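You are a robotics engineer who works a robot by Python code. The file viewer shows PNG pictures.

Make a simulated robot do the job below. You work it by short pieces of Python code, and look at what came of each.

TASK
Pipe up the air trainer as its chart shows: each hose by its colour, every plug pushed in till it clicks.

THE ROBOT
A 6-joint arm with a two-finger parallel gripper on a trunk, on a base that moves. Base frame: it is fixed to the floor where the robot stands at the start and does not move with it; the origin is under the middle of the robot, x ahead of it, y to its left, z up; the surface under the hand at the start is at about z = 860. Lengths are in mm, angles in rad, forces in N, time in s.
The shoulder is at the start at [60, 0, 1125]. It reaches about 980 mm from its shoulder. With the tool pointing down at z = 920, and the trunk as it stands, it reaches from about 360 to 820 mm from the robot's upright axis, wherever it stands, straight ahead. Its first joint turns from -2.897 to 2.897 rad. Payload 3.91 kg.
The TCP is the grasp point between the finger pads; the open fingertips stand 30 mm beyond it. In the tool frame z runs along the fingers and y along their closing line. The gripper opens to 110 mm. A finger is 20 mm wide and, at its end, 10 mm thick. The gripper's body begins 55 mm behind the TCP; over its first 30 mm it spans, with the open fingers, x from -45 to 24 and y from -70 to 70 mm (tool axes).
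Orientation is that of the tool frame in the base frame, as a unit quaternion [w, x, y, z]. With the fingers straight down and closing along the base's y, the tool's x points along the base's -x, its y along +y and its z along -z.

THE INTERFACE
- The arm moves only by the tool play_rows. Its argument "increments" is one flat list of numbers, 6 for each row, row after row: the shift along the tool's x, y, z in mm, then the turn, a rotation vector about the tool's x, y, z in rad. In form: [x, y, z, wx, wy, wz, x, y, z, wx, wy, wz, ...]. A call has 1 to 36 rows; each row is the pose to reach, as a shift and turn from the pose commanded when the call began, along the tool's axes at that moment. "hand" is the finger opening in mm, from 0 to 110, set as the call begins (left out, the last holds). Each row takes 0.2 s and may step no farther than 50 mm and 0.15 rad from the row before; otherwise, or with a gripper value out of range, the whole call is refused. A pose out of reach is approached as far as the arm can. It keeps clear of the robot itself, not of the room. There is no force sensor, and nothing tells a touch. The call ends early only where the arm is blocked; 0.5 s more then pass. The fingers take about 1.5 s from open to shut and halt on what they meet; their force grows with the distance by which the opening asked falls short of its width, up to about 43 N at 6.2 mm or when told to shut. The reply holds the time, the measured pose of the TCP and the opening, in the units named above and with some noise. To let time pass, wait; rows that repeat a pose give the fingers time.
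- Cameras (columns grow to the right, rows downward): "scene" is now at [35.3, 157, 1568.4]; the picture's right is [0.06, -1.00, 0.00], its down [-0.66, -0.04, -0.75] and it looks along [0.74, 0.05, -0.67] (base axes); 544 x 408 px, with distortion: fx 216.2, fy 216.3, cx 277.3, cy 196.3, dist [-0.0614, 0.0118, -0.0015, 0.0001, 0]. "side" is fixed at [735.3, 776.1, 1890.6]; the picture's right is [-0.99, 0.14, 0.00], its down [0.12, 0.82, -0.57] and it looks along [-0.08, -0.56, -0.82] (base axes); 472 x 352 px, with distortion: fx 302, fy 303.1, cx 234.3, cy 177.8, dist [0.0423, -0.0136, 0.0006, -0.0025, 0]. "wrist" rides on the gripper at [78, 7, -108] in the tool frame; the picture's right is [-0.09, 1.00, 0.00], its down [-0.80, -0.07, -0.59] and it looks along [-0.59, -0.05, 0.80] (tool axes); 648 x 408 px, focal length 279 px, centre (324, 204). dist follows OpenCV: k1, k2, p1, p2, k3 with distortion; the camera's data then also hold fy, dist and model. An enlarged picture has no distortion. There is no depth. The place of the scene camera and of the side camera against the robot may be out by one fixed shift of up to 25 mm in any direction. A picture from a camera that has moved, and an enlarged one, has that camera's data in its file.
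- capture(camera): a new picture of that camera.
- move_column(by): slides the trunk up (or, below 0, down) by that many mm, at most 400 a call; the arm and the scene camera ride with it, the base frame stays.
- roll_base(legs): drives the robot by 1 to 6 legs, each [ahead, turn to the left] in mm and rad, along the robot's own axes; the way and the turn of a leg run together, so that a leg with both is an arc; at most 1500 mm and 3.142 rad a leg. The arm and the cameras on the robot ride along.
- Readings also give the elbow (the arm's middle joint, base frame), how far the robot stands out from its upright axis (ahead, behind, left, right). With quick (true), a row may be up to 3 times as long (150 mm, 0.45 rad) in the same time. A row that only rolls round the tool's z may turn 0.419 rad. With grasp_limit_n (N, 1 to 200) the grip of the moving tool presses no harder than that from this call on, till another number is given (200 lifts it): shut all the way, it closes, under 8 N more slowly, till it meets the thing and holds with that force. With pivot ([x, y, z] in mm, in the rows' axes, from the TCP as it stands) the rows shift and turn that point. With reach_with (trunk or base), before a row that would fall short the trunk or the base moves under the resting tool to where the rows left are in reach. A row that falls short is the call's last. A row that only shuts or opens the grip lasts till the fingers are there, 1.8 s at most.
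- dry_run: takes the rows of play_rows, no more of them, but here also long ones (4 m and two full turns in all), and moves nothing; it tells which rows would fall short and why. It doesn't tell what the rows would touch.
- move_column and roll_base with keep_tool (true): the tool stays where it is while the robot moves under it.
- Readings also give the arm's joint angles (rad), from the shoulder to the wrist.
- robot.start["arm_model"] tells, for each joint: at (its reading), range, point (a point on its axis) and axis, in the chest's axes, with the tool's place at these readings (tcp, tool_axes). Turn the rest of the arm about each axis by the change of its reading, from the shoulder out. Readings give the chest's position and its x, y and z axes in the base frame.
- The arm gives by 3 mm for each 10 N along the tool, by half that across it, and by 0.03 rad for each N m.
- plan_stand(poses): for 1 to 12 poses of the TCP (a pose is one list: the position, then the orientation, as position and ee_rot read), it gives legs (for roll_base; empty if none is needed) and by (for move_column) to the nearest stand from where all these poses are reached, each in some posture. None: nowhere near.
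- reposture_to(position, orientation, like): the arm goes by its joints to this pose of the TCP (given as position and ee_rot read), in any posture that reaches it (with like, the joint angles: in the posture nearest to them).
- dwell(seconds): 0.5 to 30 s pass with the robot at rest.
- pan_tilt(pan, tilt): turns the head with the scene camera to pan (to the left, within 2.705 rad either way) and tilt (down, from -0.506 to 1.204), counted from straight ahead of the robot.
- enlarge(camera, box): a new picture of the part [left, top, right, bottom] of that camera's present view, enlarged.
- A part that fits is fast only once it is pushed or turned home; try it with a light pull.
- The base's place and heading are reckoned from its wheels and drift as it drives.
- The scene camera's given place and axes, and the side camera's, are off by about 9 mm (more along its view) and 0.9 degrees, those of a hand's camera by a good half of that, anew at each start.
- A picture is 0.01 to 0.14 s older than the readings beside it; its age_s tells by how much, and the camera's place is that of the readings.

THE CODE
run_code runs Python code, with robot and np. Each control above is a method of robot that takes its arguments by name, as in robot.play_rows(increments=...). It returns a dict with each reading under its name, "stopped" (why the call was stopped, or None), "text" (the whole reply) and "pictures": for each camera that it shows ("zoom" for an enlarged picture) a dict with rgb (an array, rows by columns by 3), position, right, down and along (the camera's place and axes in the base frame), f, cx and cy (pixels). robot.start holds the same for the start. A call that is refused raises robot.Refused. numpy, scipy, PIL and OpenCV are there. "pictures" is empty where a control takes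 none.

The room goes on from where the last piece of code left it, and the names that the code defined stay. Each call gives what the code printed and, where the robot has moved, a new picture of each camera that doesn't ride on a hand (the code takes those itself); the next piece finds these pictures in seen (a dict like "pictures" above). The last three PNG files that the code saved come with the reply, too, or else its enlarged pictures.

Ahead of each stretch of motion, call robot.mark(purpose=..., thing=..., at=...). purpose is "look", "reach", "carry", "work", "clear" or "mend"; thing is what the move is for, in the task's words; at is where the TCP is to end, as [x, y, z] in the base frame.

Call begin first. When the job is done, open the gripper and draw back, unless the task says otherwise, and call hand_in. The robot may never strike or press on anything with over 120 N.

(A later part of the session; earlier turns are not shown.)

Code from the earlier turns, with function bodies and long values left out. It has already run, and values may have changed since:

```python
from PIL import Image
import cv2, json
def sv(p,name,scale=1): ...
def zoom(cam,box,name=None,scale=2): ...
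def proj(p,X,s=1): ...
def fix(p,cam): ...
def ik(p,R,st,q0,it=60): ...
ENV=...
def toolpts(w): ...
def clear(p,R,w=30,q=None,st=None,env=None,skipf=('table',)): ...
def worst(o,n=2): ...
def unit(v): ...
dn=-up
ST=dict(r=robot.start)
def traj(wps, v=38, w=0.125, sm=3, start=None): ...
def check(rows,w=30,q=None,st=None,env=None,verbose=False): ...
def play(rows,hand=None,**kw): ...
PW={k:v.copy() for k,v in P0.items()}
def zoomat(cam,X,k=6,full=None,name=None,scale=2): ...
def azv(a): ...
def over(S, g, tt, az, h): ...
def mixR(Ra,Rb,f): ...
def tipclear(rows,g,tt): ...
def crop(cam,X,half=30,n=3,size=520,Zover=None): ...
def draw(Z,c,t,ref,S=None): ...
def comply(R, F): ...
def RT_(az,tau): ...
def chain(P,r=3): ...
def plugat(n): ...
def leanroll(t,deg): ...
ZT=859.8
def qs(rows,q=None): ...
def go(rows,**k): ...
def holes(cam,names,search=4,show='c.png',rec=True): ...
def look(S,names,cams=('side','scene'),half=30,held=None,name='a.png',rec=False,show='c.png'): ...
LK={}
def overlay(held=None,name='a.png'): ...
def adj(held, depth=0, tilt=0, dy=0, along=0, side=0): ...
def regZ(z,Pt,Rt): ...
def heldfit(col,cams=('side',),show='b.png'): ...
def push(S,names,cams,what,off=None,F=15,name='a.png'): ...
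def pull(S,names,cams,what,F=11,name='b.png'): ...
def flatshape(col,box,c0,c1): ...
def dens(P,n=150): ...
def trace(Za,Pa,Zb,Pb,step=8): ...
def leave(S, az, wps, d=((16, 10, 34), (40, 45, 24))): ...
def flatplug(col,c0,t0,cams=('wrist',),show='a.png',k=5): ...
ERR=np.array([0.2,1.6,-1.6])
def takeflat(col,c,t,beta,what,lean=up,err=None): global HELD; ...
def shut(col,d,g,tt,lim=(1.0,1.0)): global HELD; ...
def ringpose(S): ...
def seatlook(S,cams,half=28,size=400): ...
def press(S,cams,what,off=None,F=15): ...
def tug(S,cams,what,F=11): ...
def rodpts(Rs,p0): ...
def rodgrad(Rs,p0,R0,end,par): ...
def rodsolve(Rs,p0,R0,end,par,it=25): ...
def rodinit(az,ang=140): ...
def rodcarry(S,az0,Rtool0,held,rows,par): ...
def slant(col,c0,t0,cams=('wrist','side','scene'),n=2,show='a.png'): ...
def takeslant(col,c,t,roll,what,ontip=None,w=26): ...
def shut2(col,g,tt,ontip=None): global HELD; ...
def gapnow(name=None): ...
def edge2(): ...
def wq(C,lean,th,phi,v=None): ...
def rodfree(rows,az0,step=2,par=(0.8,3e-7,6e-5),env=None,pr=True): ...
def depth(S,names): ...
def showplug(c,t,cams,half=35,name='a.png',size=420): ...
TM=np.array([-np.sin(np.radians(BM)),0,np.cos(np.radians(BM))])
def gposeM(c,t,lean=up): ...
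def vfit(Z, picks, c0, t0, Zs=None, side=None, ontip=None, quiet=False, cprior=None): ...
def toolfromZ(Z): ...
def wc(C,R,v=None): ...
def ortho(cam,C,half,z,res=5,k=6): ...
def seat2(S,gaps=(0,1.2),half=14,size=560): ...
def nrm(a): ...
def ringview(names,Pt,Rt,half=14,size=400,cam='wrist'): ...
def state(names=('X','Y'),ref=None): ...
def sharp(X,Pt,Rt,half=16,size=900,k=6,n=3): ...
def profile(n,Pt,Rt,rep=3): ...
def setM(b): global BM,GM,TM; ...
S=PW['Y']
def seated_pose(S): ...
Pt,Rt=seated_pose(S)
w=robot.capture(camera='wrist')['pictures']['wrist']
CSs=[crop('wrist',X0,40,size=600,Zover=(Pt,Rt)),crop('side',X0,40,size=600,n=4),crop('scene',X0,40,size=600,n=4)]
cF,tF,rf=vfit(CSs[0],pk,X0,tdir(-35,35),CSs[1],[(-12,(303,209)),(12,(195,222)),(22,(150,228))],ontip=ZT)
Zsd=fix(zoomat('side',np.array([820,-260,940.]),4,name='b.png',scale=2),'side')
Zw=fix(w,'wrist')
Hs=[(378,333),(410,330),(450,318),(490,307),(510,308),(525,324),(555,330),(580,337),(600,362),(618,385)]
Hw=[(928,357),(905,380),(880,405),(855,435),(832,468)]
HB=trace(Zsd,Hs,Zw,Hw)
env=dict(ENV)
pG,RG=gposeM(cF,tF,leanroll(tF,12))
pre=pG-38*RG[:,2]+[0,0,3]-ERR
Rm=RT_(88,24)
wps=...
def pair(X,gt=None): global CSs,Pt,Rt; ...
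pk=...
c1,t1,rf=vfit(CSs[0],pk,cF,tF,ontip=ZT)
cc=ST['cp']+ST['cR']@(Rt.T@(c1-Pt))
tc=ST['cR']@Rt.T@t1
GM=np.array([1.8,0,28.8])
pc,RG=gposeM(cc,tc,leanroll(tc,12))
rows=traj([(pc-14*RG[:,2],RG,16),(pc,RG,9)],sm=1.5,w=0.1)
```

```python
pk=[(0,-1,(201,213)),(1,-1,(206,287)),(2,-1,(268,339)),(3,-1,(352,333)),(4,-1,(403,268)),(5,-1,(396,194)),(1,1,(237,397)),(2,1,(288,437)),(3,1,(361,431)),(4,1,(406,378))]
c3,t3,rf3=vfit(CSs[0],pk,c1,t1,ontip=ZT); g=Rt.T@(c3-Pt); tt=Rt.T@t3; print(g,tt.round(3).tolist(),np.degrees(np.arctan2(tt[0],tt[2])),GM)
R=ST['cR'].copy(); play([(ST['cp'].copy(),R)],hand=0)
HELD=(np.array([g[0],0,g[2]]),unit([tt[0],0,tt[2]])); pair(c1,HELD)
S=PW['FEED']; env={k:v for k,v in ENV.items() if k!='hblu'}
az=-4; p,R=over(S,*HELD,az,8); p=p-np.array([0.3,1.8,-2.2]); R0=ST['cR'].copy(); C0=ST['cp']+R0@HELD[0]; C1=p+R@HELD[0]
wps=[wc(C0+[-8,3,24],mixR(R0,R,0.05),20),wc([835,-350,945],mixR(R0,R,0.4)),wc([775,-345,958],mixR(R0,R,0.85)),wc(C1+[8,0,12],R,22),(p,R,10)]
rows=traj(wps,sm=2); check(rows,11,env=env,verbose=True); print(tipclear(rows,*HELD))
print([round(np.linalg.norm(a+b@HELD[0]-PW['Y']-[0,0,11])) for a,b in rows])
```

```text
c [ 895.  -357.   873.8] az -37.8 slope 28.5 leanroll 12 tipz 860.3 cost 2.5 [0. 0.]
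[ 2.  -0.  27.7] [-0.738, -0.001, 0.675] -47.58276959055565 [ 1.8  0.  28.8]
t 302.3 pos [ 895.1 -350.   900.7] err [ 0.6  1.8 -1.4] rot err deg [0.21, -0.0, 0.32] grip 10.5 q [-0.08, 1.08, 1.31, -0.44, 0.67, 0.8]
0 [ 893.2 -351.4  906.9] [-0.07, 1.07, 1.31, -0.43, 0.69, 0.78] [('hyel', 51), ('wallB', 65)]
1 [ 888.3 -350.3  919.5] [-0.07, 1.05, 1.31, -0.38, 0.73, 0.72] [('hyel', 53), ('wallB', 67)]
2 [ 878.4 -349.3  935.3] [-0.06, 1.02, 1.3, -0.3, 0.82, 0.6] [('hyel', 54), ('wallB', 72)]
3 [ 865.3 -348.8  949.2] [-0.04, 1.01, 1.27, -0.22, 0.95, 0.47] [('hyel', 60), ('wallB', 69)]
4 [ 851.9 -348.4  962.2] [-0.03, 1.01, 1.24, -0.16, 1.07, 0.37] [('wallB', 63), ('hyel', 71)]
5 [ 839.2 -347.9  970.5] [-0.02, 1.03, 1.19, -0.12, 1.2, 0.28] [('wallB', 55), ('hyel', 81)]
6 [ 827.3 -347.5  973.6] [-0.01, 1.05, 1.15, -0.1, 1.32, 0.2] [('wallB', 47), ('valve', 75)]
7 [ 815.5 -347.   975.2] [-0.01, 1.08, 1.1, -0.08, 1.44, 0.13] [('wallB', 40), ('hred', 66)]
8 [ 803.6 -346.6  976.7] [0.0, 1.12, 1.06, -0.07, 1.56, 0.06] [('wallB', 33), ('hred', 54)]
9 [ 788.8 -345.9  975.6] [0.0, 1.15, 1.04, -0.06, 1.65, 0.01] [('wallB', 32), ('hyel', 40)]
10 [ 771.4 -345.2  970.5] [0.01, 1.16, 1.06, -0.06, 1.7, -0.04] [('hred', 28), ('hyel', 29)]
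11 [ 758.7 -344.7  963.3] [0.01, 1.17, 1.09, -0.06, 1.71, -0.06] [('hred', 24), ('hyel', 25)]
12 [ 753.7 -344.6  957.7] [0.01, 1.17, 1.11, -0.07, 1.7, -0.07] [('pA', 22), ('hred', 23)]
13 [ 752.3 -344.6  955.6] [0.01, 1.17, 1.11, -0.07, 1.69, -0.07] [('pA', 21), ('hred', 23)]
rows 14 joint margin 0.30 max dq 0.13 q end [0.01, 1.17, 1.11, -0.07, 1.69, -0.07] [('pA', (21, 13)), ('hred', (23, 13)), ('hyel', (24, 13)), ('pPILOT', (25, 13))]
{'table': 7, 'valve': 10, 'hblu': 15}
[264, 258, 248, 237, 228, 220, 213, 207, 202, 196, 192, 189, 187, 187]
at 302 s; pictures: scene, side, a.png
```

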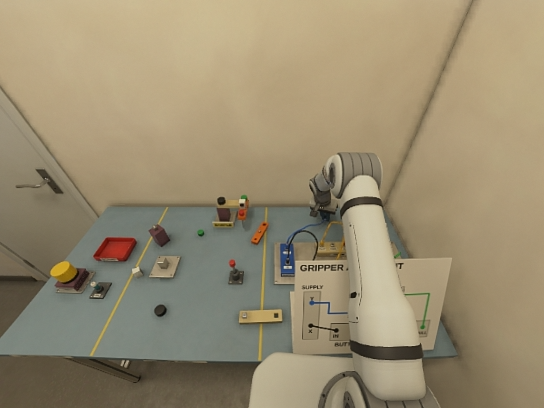

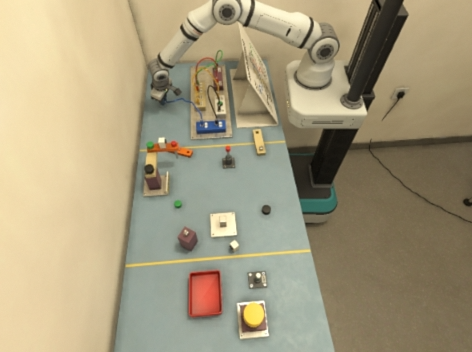

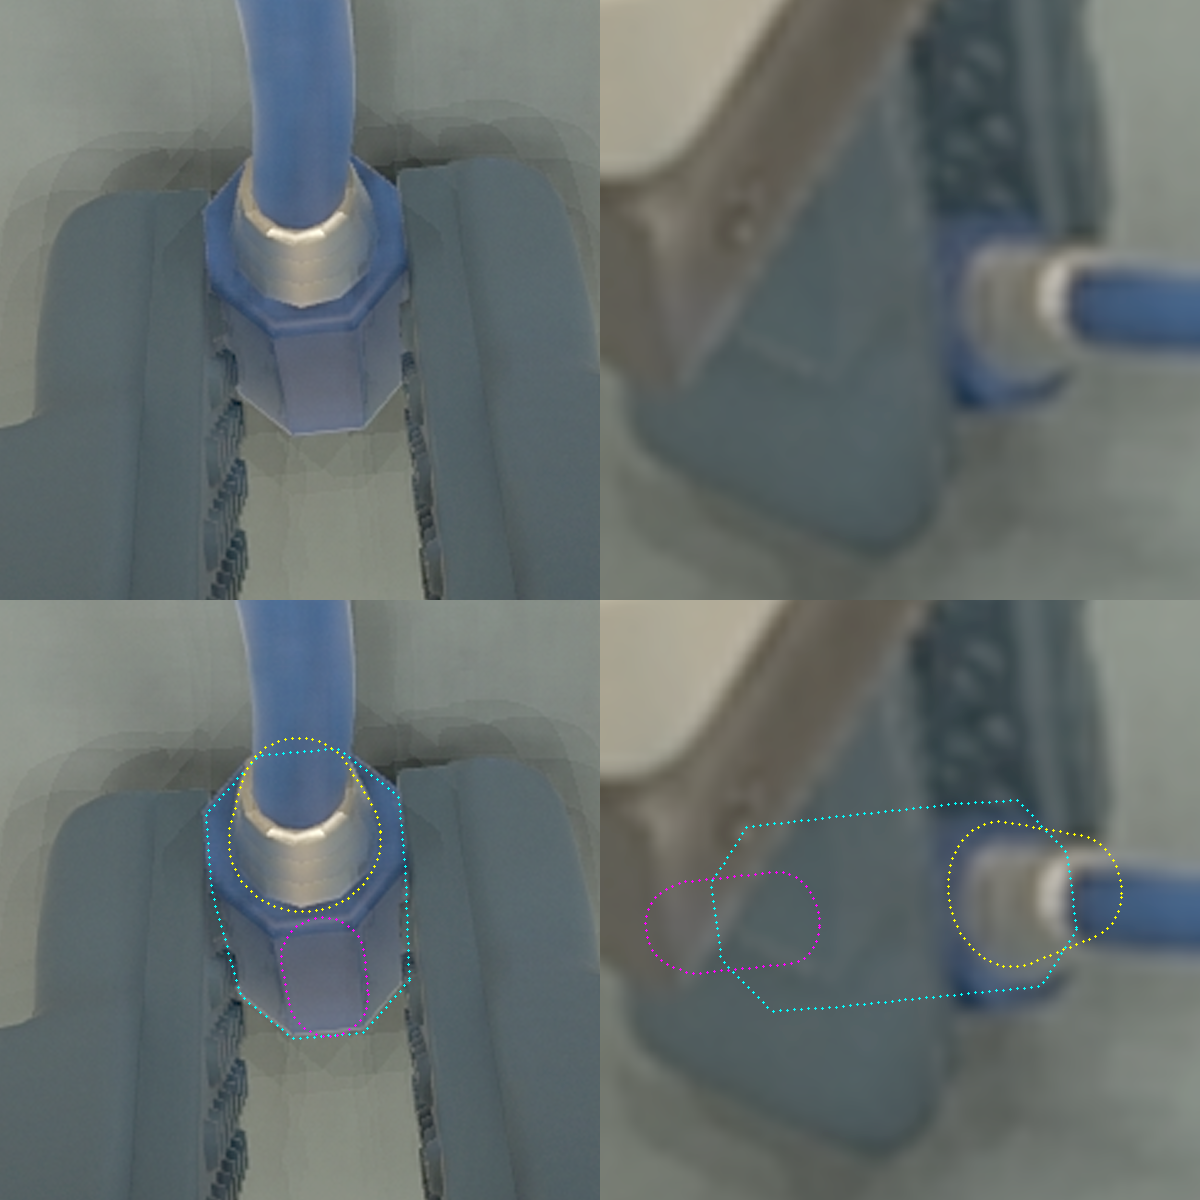

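```python
HELD=(HELD[0]+[0.2,0,0.3],HELD[1]); p,R=over(S,*HELD,az,8); p=p-np.array([0.3,1.8,-2.2]); C1=p+R@HELD[0]
wps=[wc(C0+[-9,3,24],mixR(R0,R,0.05),20),wc([822,-350,945],mixR(R0,R,0.36)),wc([762,-345,957],mixR(R0,R,0.8)),wc(C1+[5,0,10],R,20),(p,R,10)]
rows=traj(wps,sm=2); check(rows,11,env=env); print(tipclear(rows,*HELD))
robot.mark(purpose='carry',thing='blue hose plug to FEED',at=(p+ERR).round().tolist()); go(rows)
w=robot.capture(camera='wrist')['pictures']['wrist']; sv(w,'w.png',2)
Pt,Rt=look(S,[],cams=('side','scene'),half=25)
```

```text
rows 14 joint margin 0.31 max dq 0.12 q end [0.01, 1.17, 1.11, -0.07, 1.69, -0.07] [('pA', (21, 13)), ('hred', (23, 13)), ('hyel', (24, 13)), ('pPILOT', (25, 13))]
{'table': 7, 'valve': 10, 'hblu': 14}
t 305.5 pos [ 751.6 -344.6  955. ] err [-1.   0.  -0.6] rot err deg [-0.02, -0.3, -0.0] grip 10.5 q [0.01, 1.17, 1.12, -0.06, 1.68, -0.07]
no holes; command used
tip - socket [-0.1 -0.2  8.6] axis [0.0, 0.0, -1.0]
at 306 s; pictures: scene, side, w.png, a.png
```

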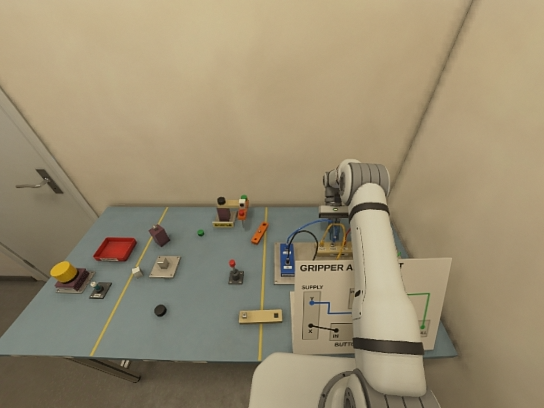

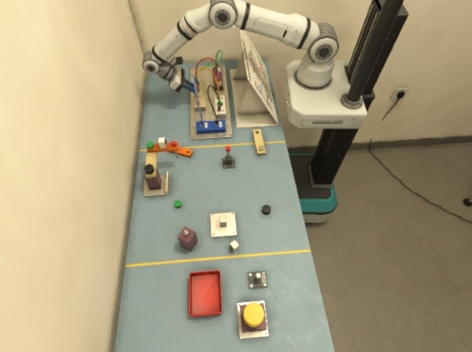

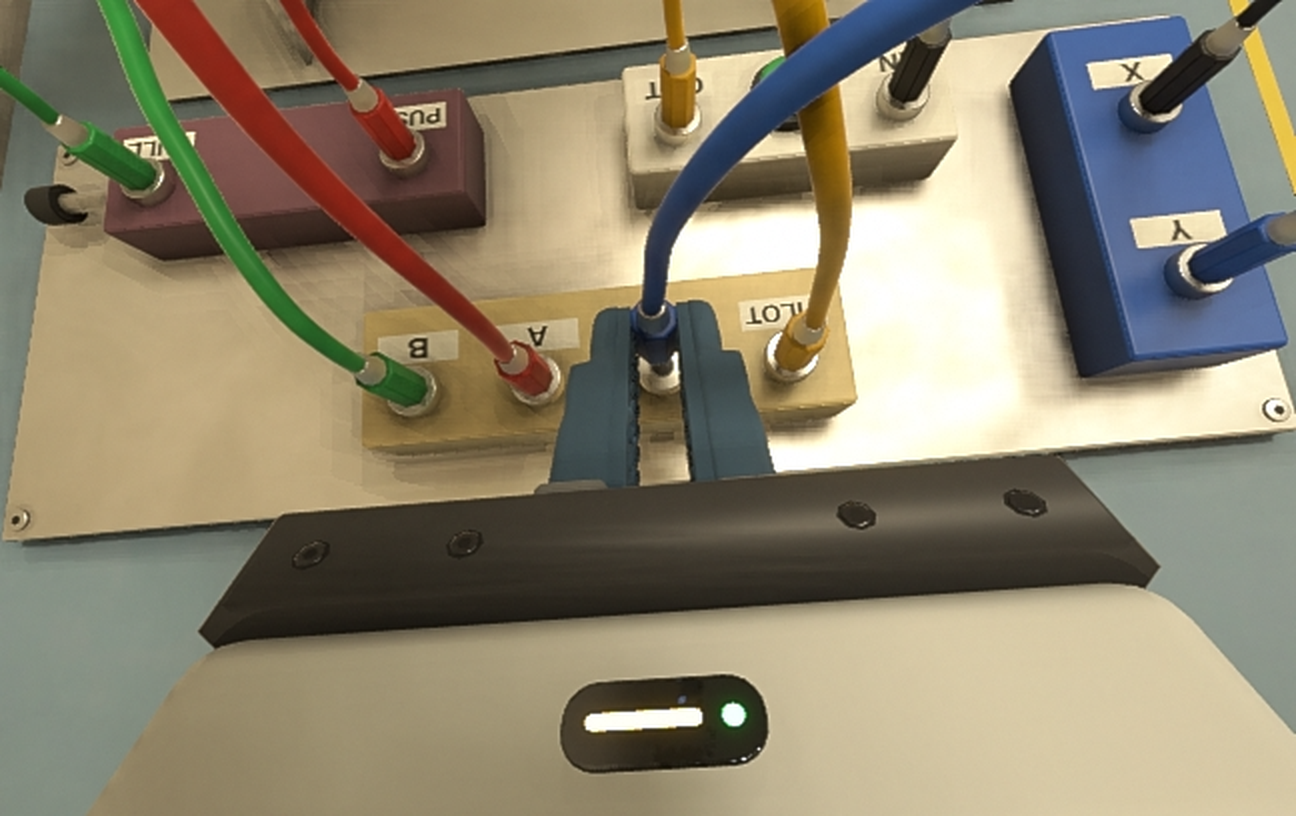

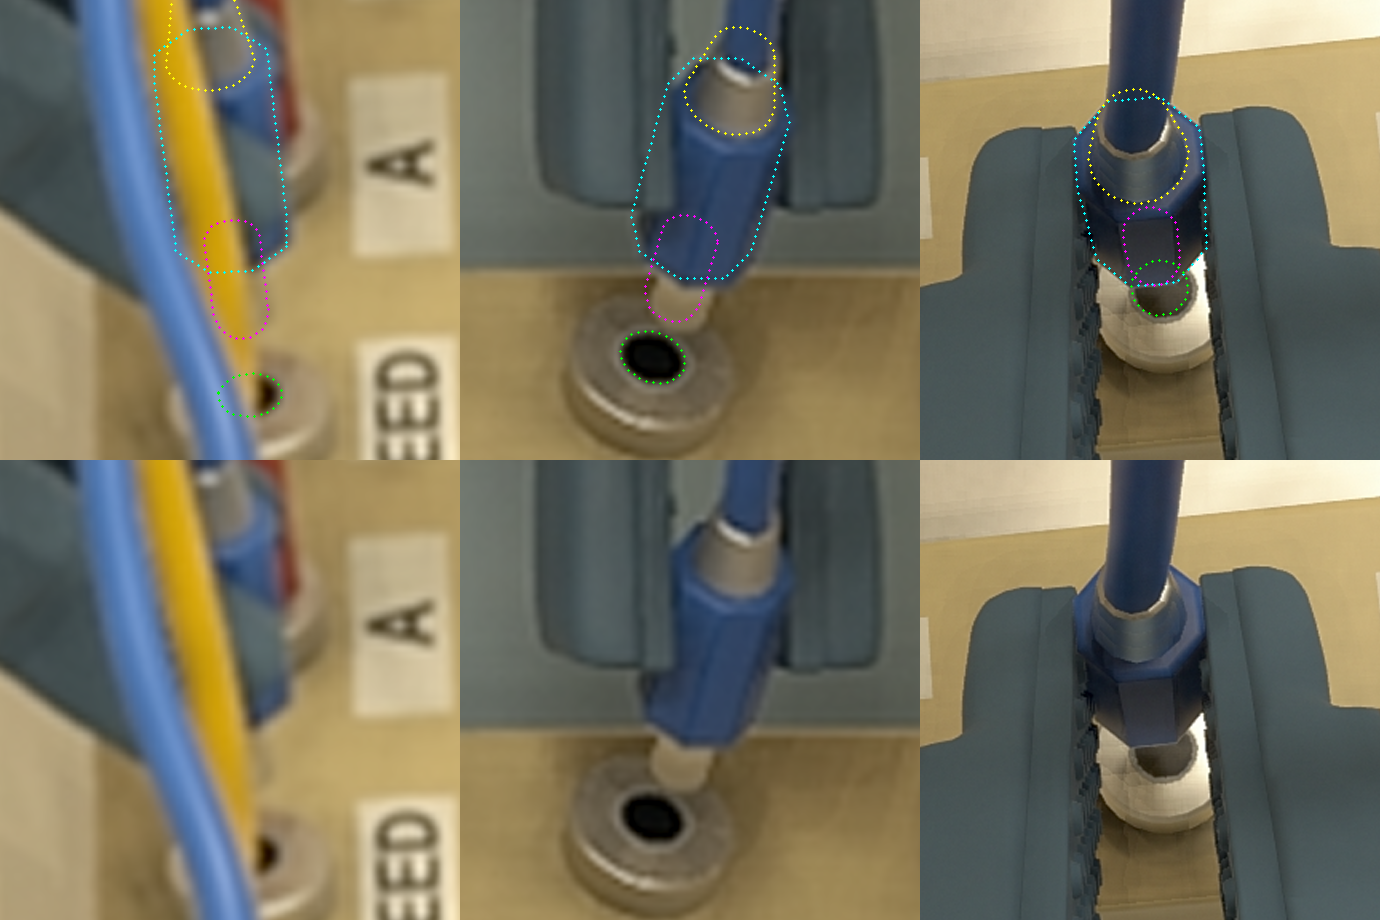

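```python
LK['Pt']=LK['Pt']+[-0.65,-0.42,-0.7]
dz=press(S,('side','scene'),'blue hose plug into FEED',F=26)
Za=crop('scene',S+[0,0,8],18,size=500,n=6); Zp=crop('scene',PW['PILOT']+[0,0,8],18,size=500,n=6)
Image.fromarray(np.hstack([Za['rgb'],draw(Za,S+[0,0,11.3],dn,ST['R'][:,1]),draw(Zp,PW['PILOT']+[0,0,11.3],dn,azv(15))])).save('b.png')
```

```text
t 307.7 pos [ 752.8 -341.4  932.6] err [1.3 2.5 4.2] rot err deg [0.09, -0.15, -0.05] grip 10.5 q [0.01, 1.22, 1.09, -0.06, 1.67, -0.06]
tool z read 932.6, seated would be 931.8
at 308 s; pictures: scene, side, a.png, b.png
```

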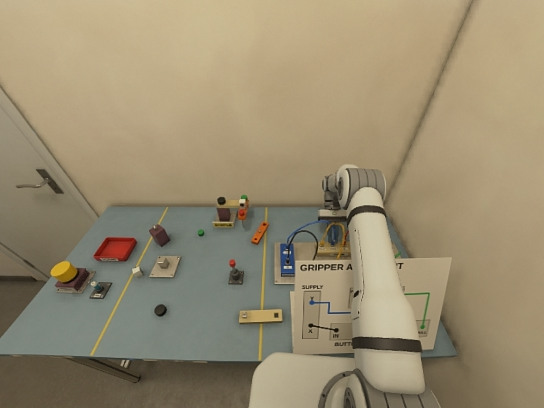

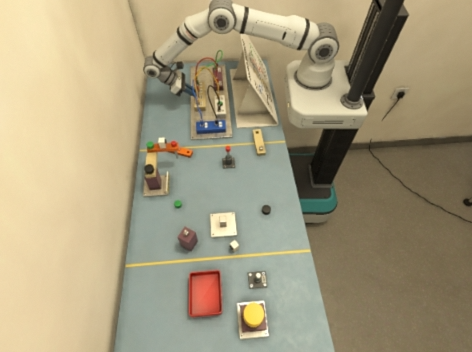

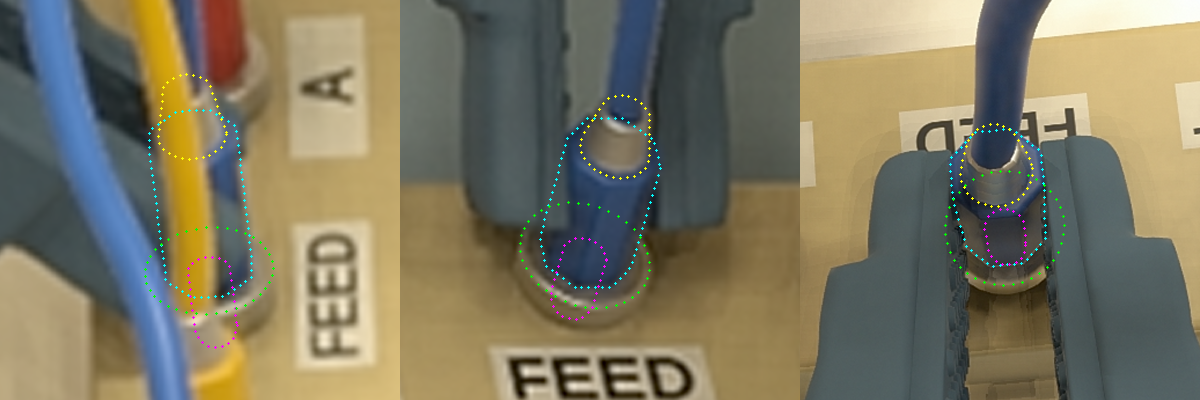

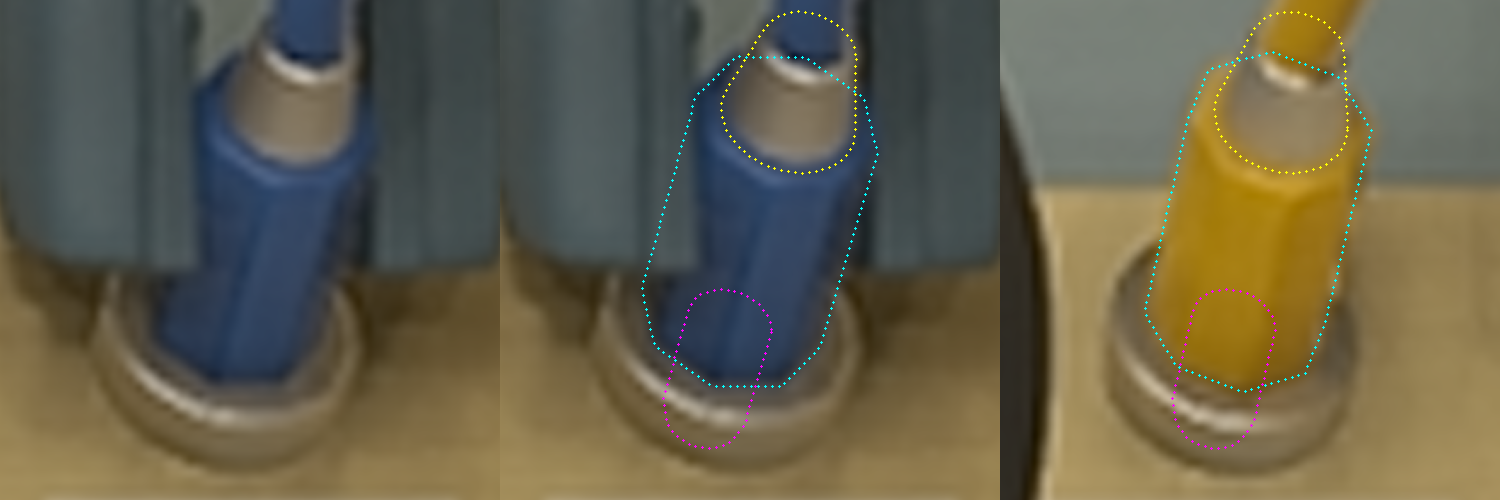

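```python
R1=ST['cR'].copy(); wa=zoom('wrist',[300,140,360,200])['rgb']
play(traj([(LK['neutral']+comply(R1,35),R1,2)],sm=1))
Zb=crop('scene',S+[0,0,8],18,size=500,n=6); wb=zoom('wrist',[300,140,360,200])['rgb']
Image.fromarray(np.hstack([Za['rgb'],Zb['rgb'],draw(Zb,S+[0,0,11.3],dn,ST['R'][:,1])])).save('b.png')
Image.fromarray(np.hstack([nrm(wa),nrm(wb)])).save('a.png')
```

```text
t 308.4 pos [ 752.8 -341.4  932.6] err [2.  2.4 6.1] rot err deg [0.09, -0.15, -0.05] grip 10.5 q [0.01, 1.22, 1.09, -0.06, 1.67, -0.06]
at 308 s; pictures: scene, side, b.png, a.png
```

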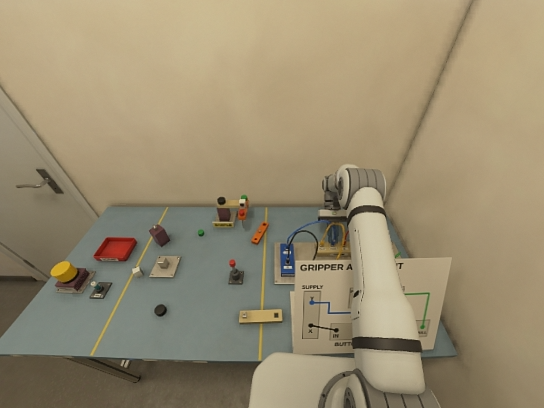

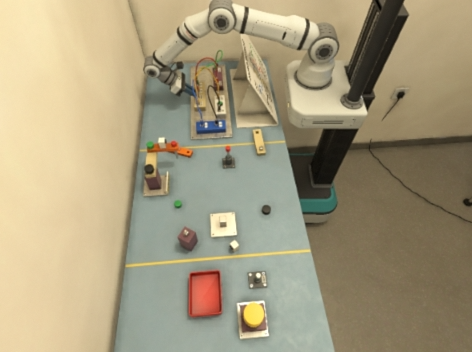

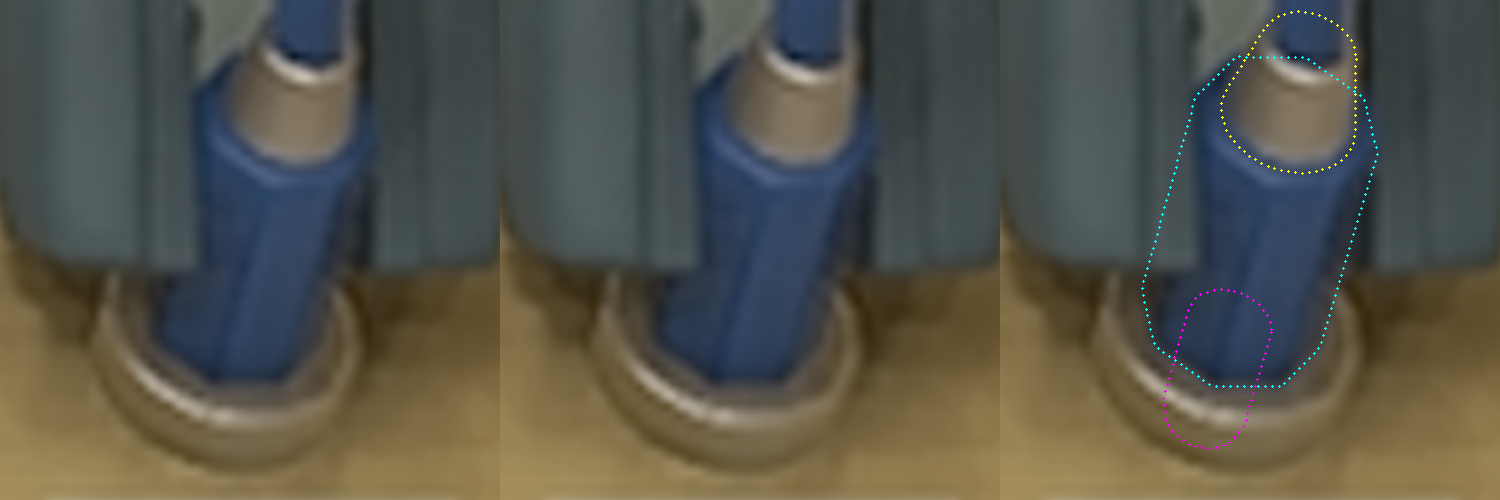

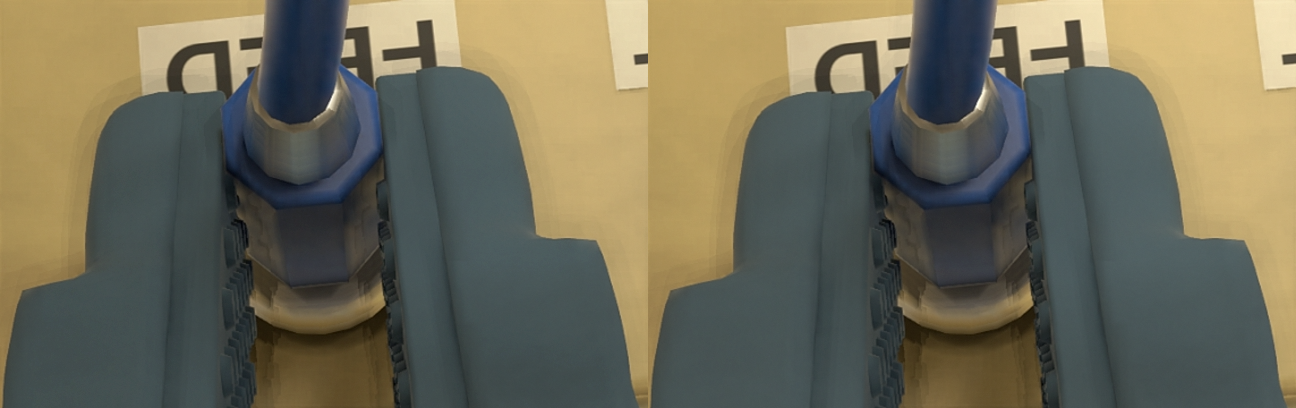

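```python
dz=tug(S,('side','scene'),'blue hose plug in FEED',F=5.5)
Zc=crop('scene',S+[0,0,8],18,size=500,n=6)
Image.fromarray(np.hstack([Zb['rgb'],Zc['rgb'],draw(Zc,S+[0,0,11.3],dn,ST['R'][:,1])])).save('b.png')
w=robot.capture(camera='wrist')['pictures']['wrist']; sv(w,'w.png',2)
```

```text
t 309.5 pos [ 752.6 -341.3  932.7] err [-1.2  2.7 -2.6] rot err deg [0.02, -0.4, 0.1] grip 10.5 q [0.01, 1.21, 1.1, -0.06, 1.66, -0.06]
tool z read 932.7, seated would be 931.9
at 310 s; pictures: scene, side, a.png, b.png, w.png
```

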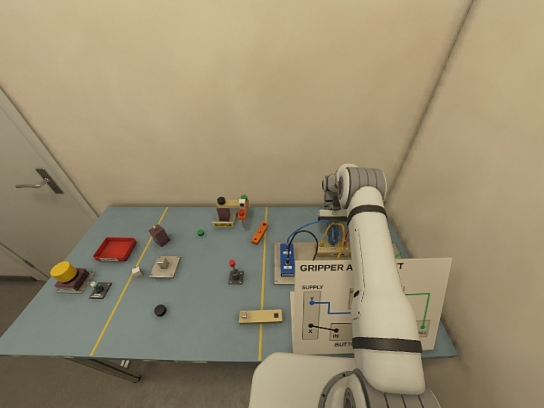

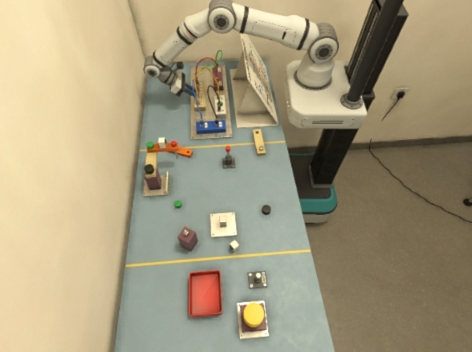

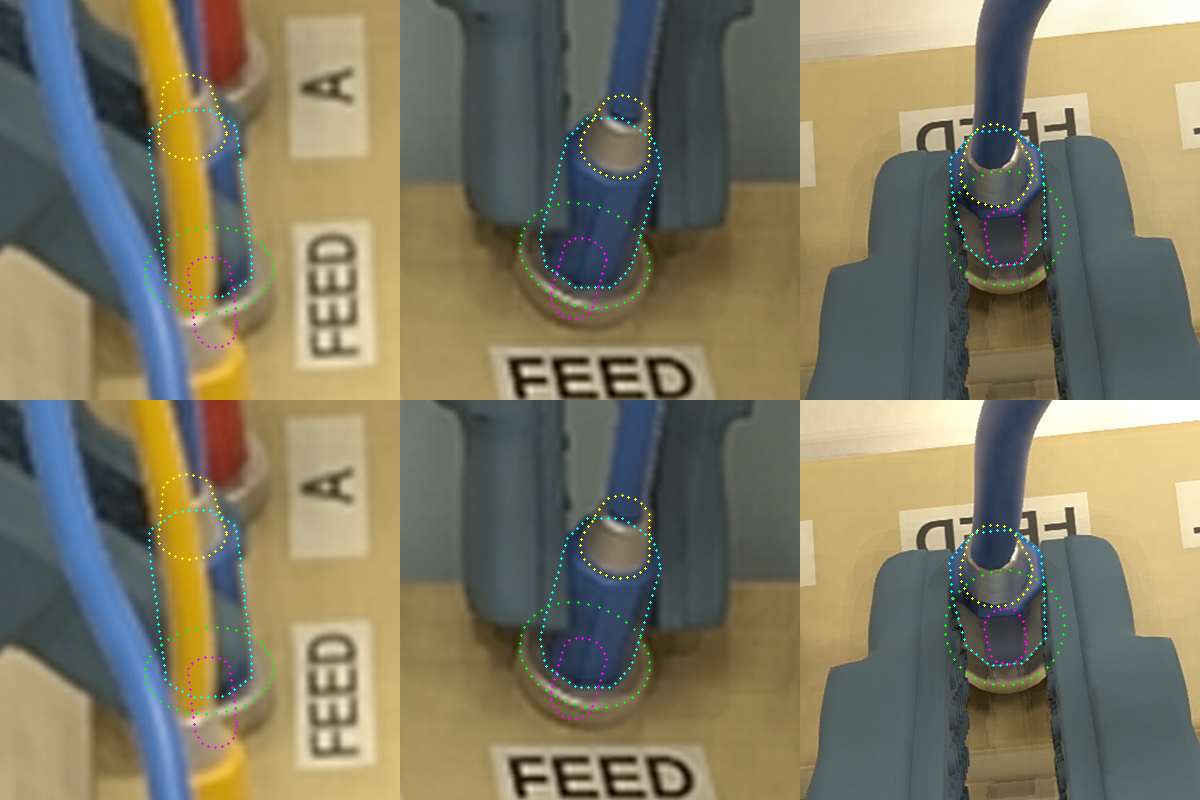

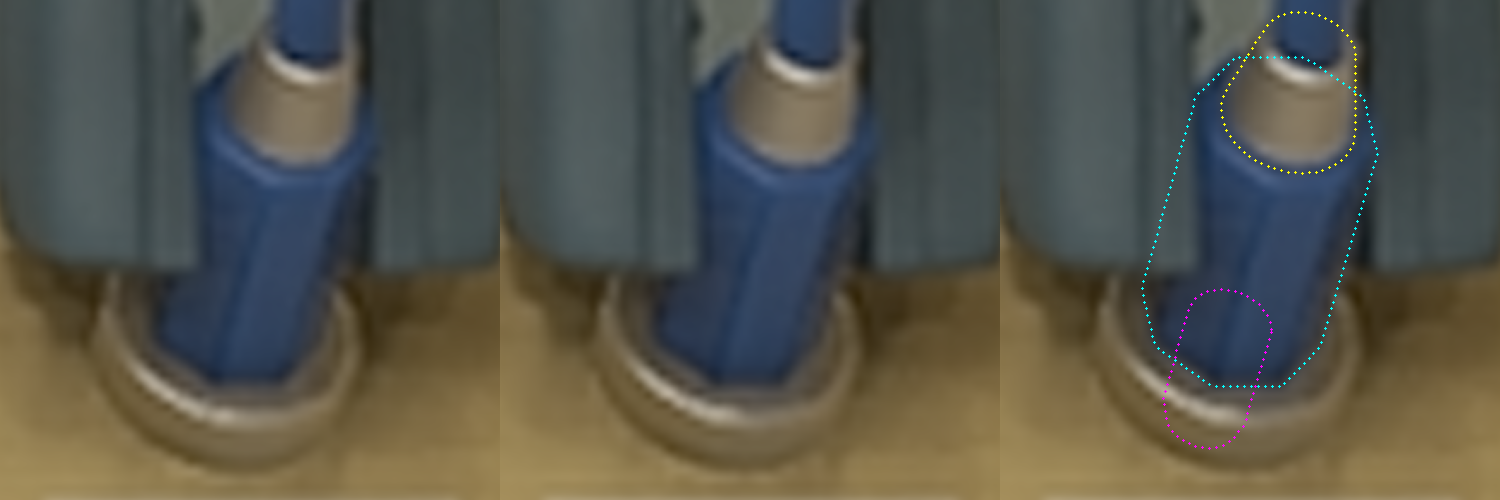

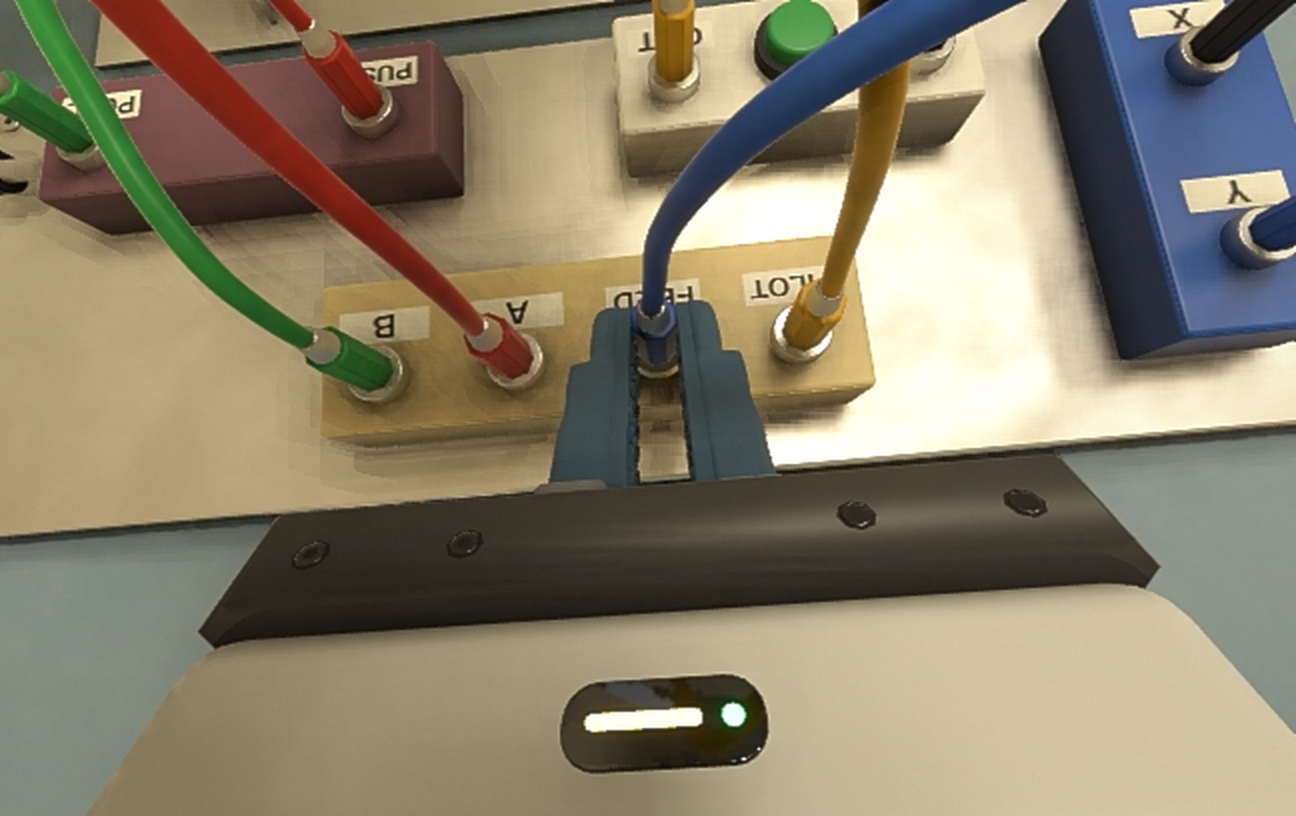

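```python
ENV['pFEED']=plugat('FEED'); ENV['hblu']=chain([S+[0,0,25],[731,-340,965],[742,-322,995],[755,-285,1015],[755,-235,1015],[740,-180,990],[728,-160,960],PW['Y']+[0,0,25]])
N=LK['neutral']+[0,0,-0.4]; R0=ST['cR'].copy(); Ra=RT_(176,-38); Rb=RT_(176,-32); pEnd=np.array([810,-345,1110.])
wps=[(N,R0,1.5),(N+azv(-4)*13+[0,0,8],R0,11),(N+azv(-4)*45+[0,0,40],Ra,25),(N+azv(-4)*62+[0,0,105],Rb,36),(pEnd,Rb,32)]
rows=traj(wps,sm=2.5); check(rows,22,verbose=True);
```

```text
0 [ 753.7 -344.   935. ] [0.01, 1.21, 1.09, -0.07, 1.67, -0.07] [('pFEED', 3), ('valve', 7)]
1 [ 755.2 -344.1  935.4] [0.01, 1.21, 1.08, -0.06, 1.68, -0.07] [('pFEED', 3), ('valve', 7)]
2 [ 760.6 -344.5  938.7] [0.01, 1.22, 1.06, -0.06, 1.69, -0.07] [('pFEED', 5), ('hblu', 9)]
3 [ 772.2 -345.3  948.4] [0.01, 1.21, 1.03, -0.06, 1.69, -0.07] [('pFEED', 14), ('hblu', 17)]
4 [ 786.9 -346.4  965. ] [0.01, 1.17, 1.02, -0.06, 1.67, -0.07] [('wallB', 29), ('hblu', 30)]
5 [ 800.5 -347.3  990.4] [0.01, 1.12, 1.02, -0.05, 1.64, -0.07] [('wallB', 27), ('hblu', 37)]
6 [ 809.3 -347.7 1021.7] [0.01, 1.07, 1.03, -0.05, 1.64, -0.07] [('wallB', 27), ('hblu', 42)]
7 [ 812.6 -347.3 1054.7] [0.01, 1.02, 1.03, -0.05, 1.66, -0.08] [('wallB', 29), ('hyel', 50)]
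8 [ 811.9 -346.2 1084.5] [0.01, 0.97, 1.03, -0.04, 1.7, -0.08] [('wallB', 31), ('hyel', 61)]
9 [ 810.5 -345.3 1103.1] [0.0, 0.95, 1.02, -0.04, 1.73, -0.08] [('wallB', 32), ('hyel', 71)]
10 [ 810. -345. 1110.] [0.0, 0.94, 1.02, -0.04, 1.74, -0.08] [('wallB', 33), ('hyel', 76)]
rows 11 joint margin 0.27 max dq 0.06 q end [0.0, 0.94, 1.02, -0.04, 1.74, -0.08] [('pFEED', (3, 0)), ('valve', (7, 0)), ('hblu', (8, 1)), ('pA', (15, 1))]
at 310 s; pictures: none, as the robot has not moved
```

```python
Ra=RT_(176,-35); Rb=RT_(176,-25); pEnd=np.array([808,-345,1110.])
wps=[(N,R0,1.5),(N+azv(-4)*12+[0,0,8],R0,11),(N+azv(-4)*40+[0,0,40],Ra,25),(N+azv(-4)*58+[0,0,105],Rb,36),(pEnd,Rb,32)]
rows=traj(wps,sm=2.5); check(rows,22); q=qs(rows); print(min(clear(p,R,22,qq,ST['st'])['wallB'] for (p,R),qq in zip(rows,q)))
robot.mark(purpose='clear',thing='blue hose plug in FEED',at=pEnd.tolist()); go(rows,hand=24)
w=robot.capture(camera='wrist')['pictures']['wrist']; sv(w,'w.png',2)
zoomat('side',np.array([690,-330,960.]),3.6,name='a.png',scale=2.4); zoomat('scene',np.array([640,-300,960.]),3,name='b.png',scale=2.2);
```

```text
rows 11 joint margin 0.32 max dq 0.08 q end [0.01, 0.86, 1.15, -0.04, 1.57, -0.08] [('pFEED', (3, 0)), ('valve', (7, 0)), ('hblu', (8, 1)), ('pA', (15, 1))]
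37.667522745142506
t 312.3 pos [ 805.6 -342.9 1109. ] err [-2.4  2.1 -1. ] rot err deg [0.04, -0.27, -0.0] grip 24.0 q [0.0, 0.85, 1.16, -0.03, 1.56, -0.08]
at 312 s; pictures: scene, side, w.png, a.png, b.png
```

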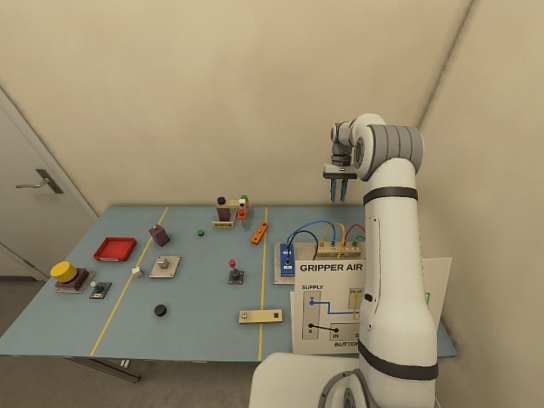

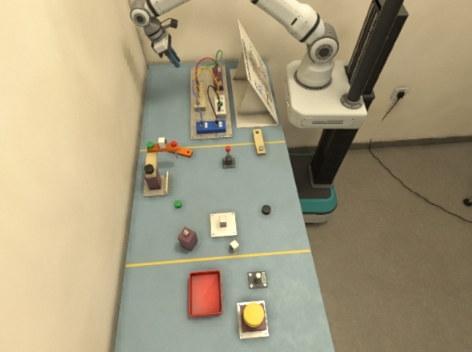

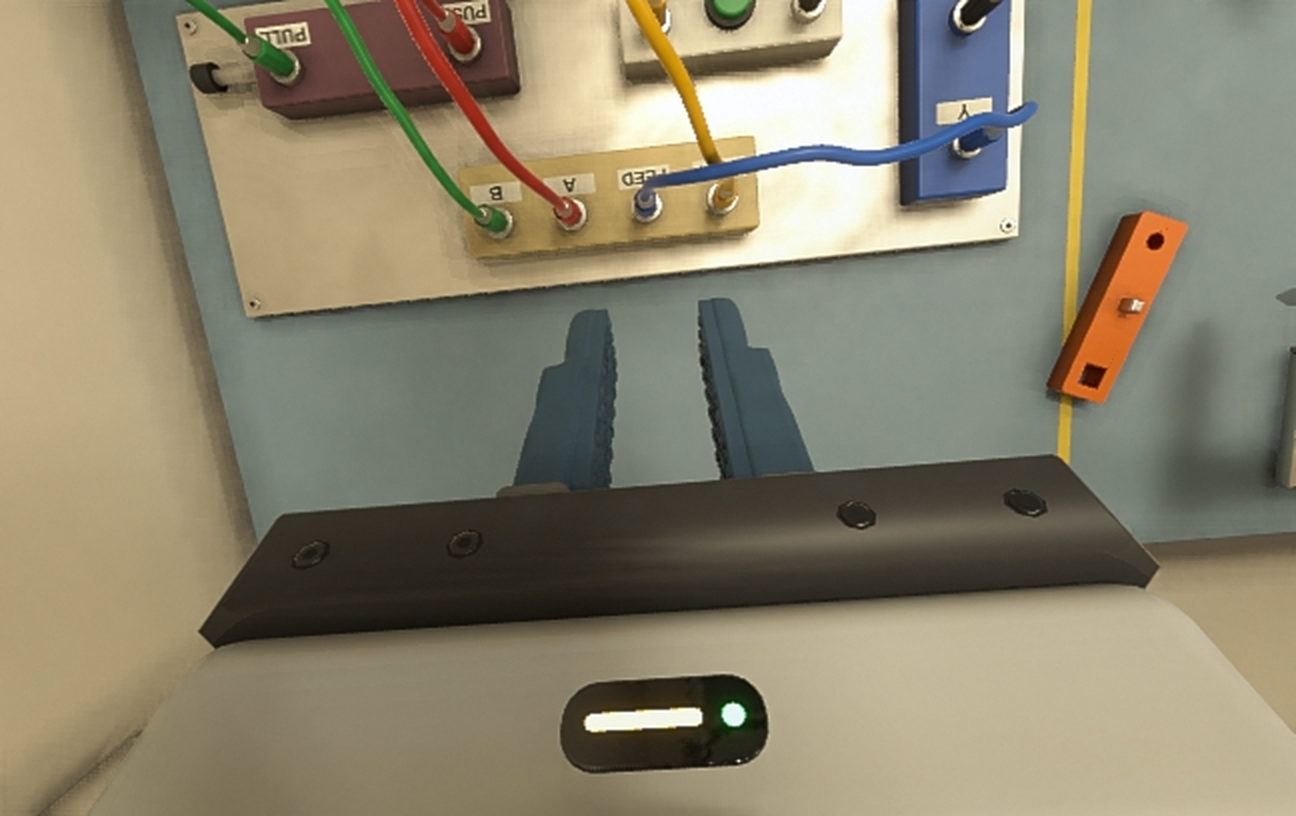

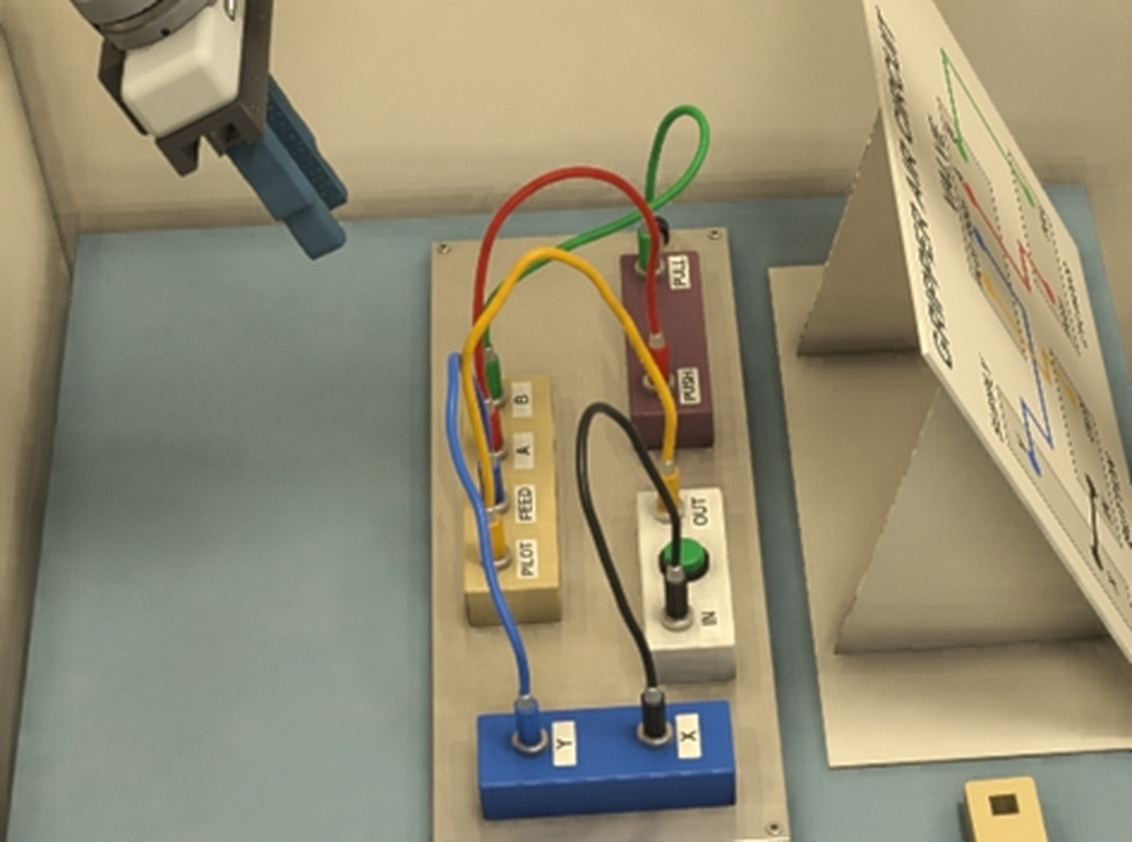

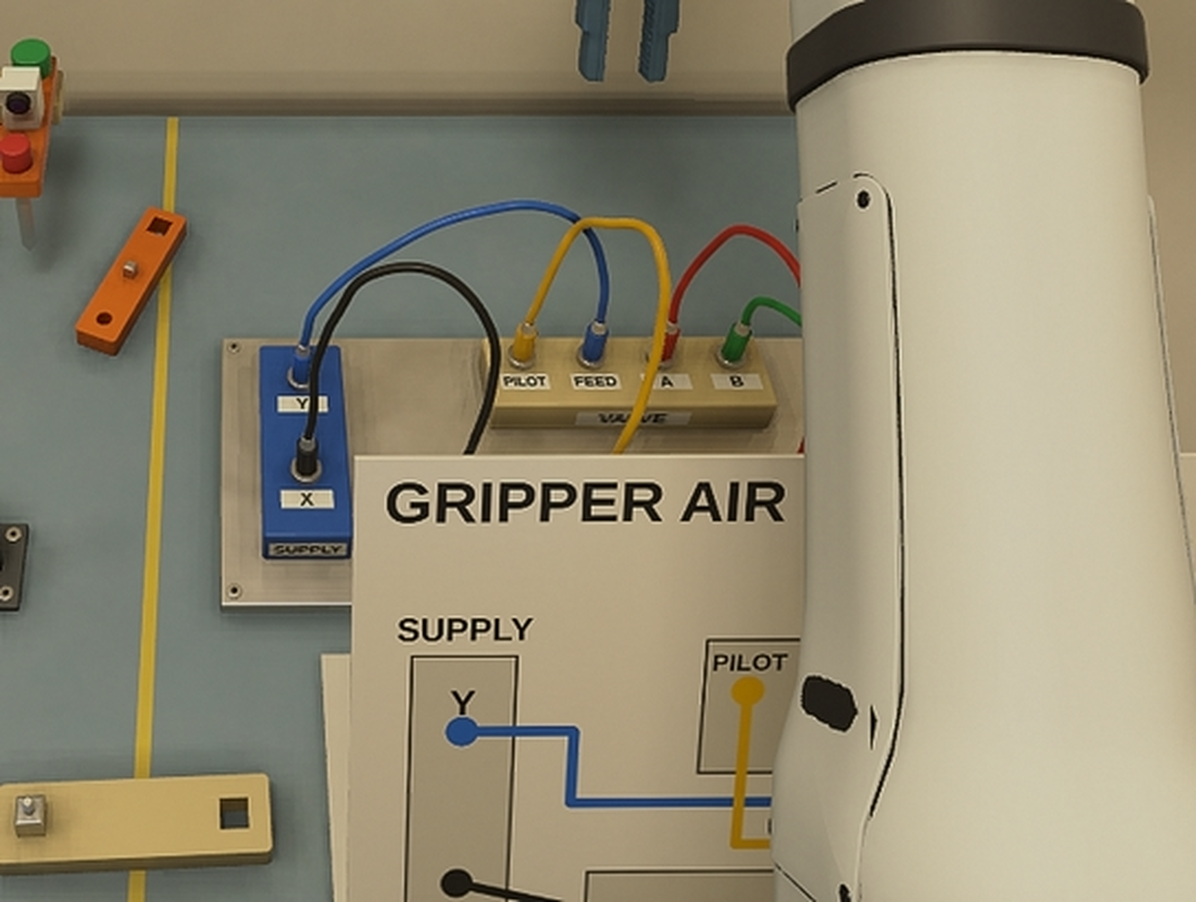

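```python
def tile(cam,n):
    X=PW[n]; Z=crop(cam,X+[0,0,9],20,size=320,n=5); im=draw(Z,X+[0,0,11.3],dn,np.array([1.,0,0]))
    an=np.linspace(0,2*np.pi,36)[:,None]; circ=np.cos(an)*[1,0,0]+np.sin(an)*[0,1,0]
    for u,v in proj(Z,X+[0,0,-0.6]+9*circ): cv2.circle(im,(int(round(u)),int(round(v))),1,(0,255,0),-1)
    cv2.putText(im,n+' '+cam,(5,18),0,0.55,(255,255,255),2); return im
T1=[tile('scene',n) for n in ('X','PILOT','FEED','A','B')]; T2=[tile('side',n) for n in ('Y','IN','OUT','PUSH','PULL')]
Image.fromarray(np.vstack([np.hstack(T1),np.hstack(T2)])).save('a.png')
Image.fromarray(np.hstack([crop('wrist',PW[n]+[0,0,6],22,size=420)['rgb'] for n in ('PULL','PUSH','Y')])).save('b.png')
s0=robot.start['pictures']['side']['rgb']; s1=robot.capture(camera='side')['pictures']['side']['rgb']
Image.fromarray(np.hstack([s0[30:352,110:340],s1[30:352,110:340]])).resize((1380,966),Image.LANCZOS).save('c.png')
```

```text
at 312 s; pictures: a.png, b.png, c.png
```

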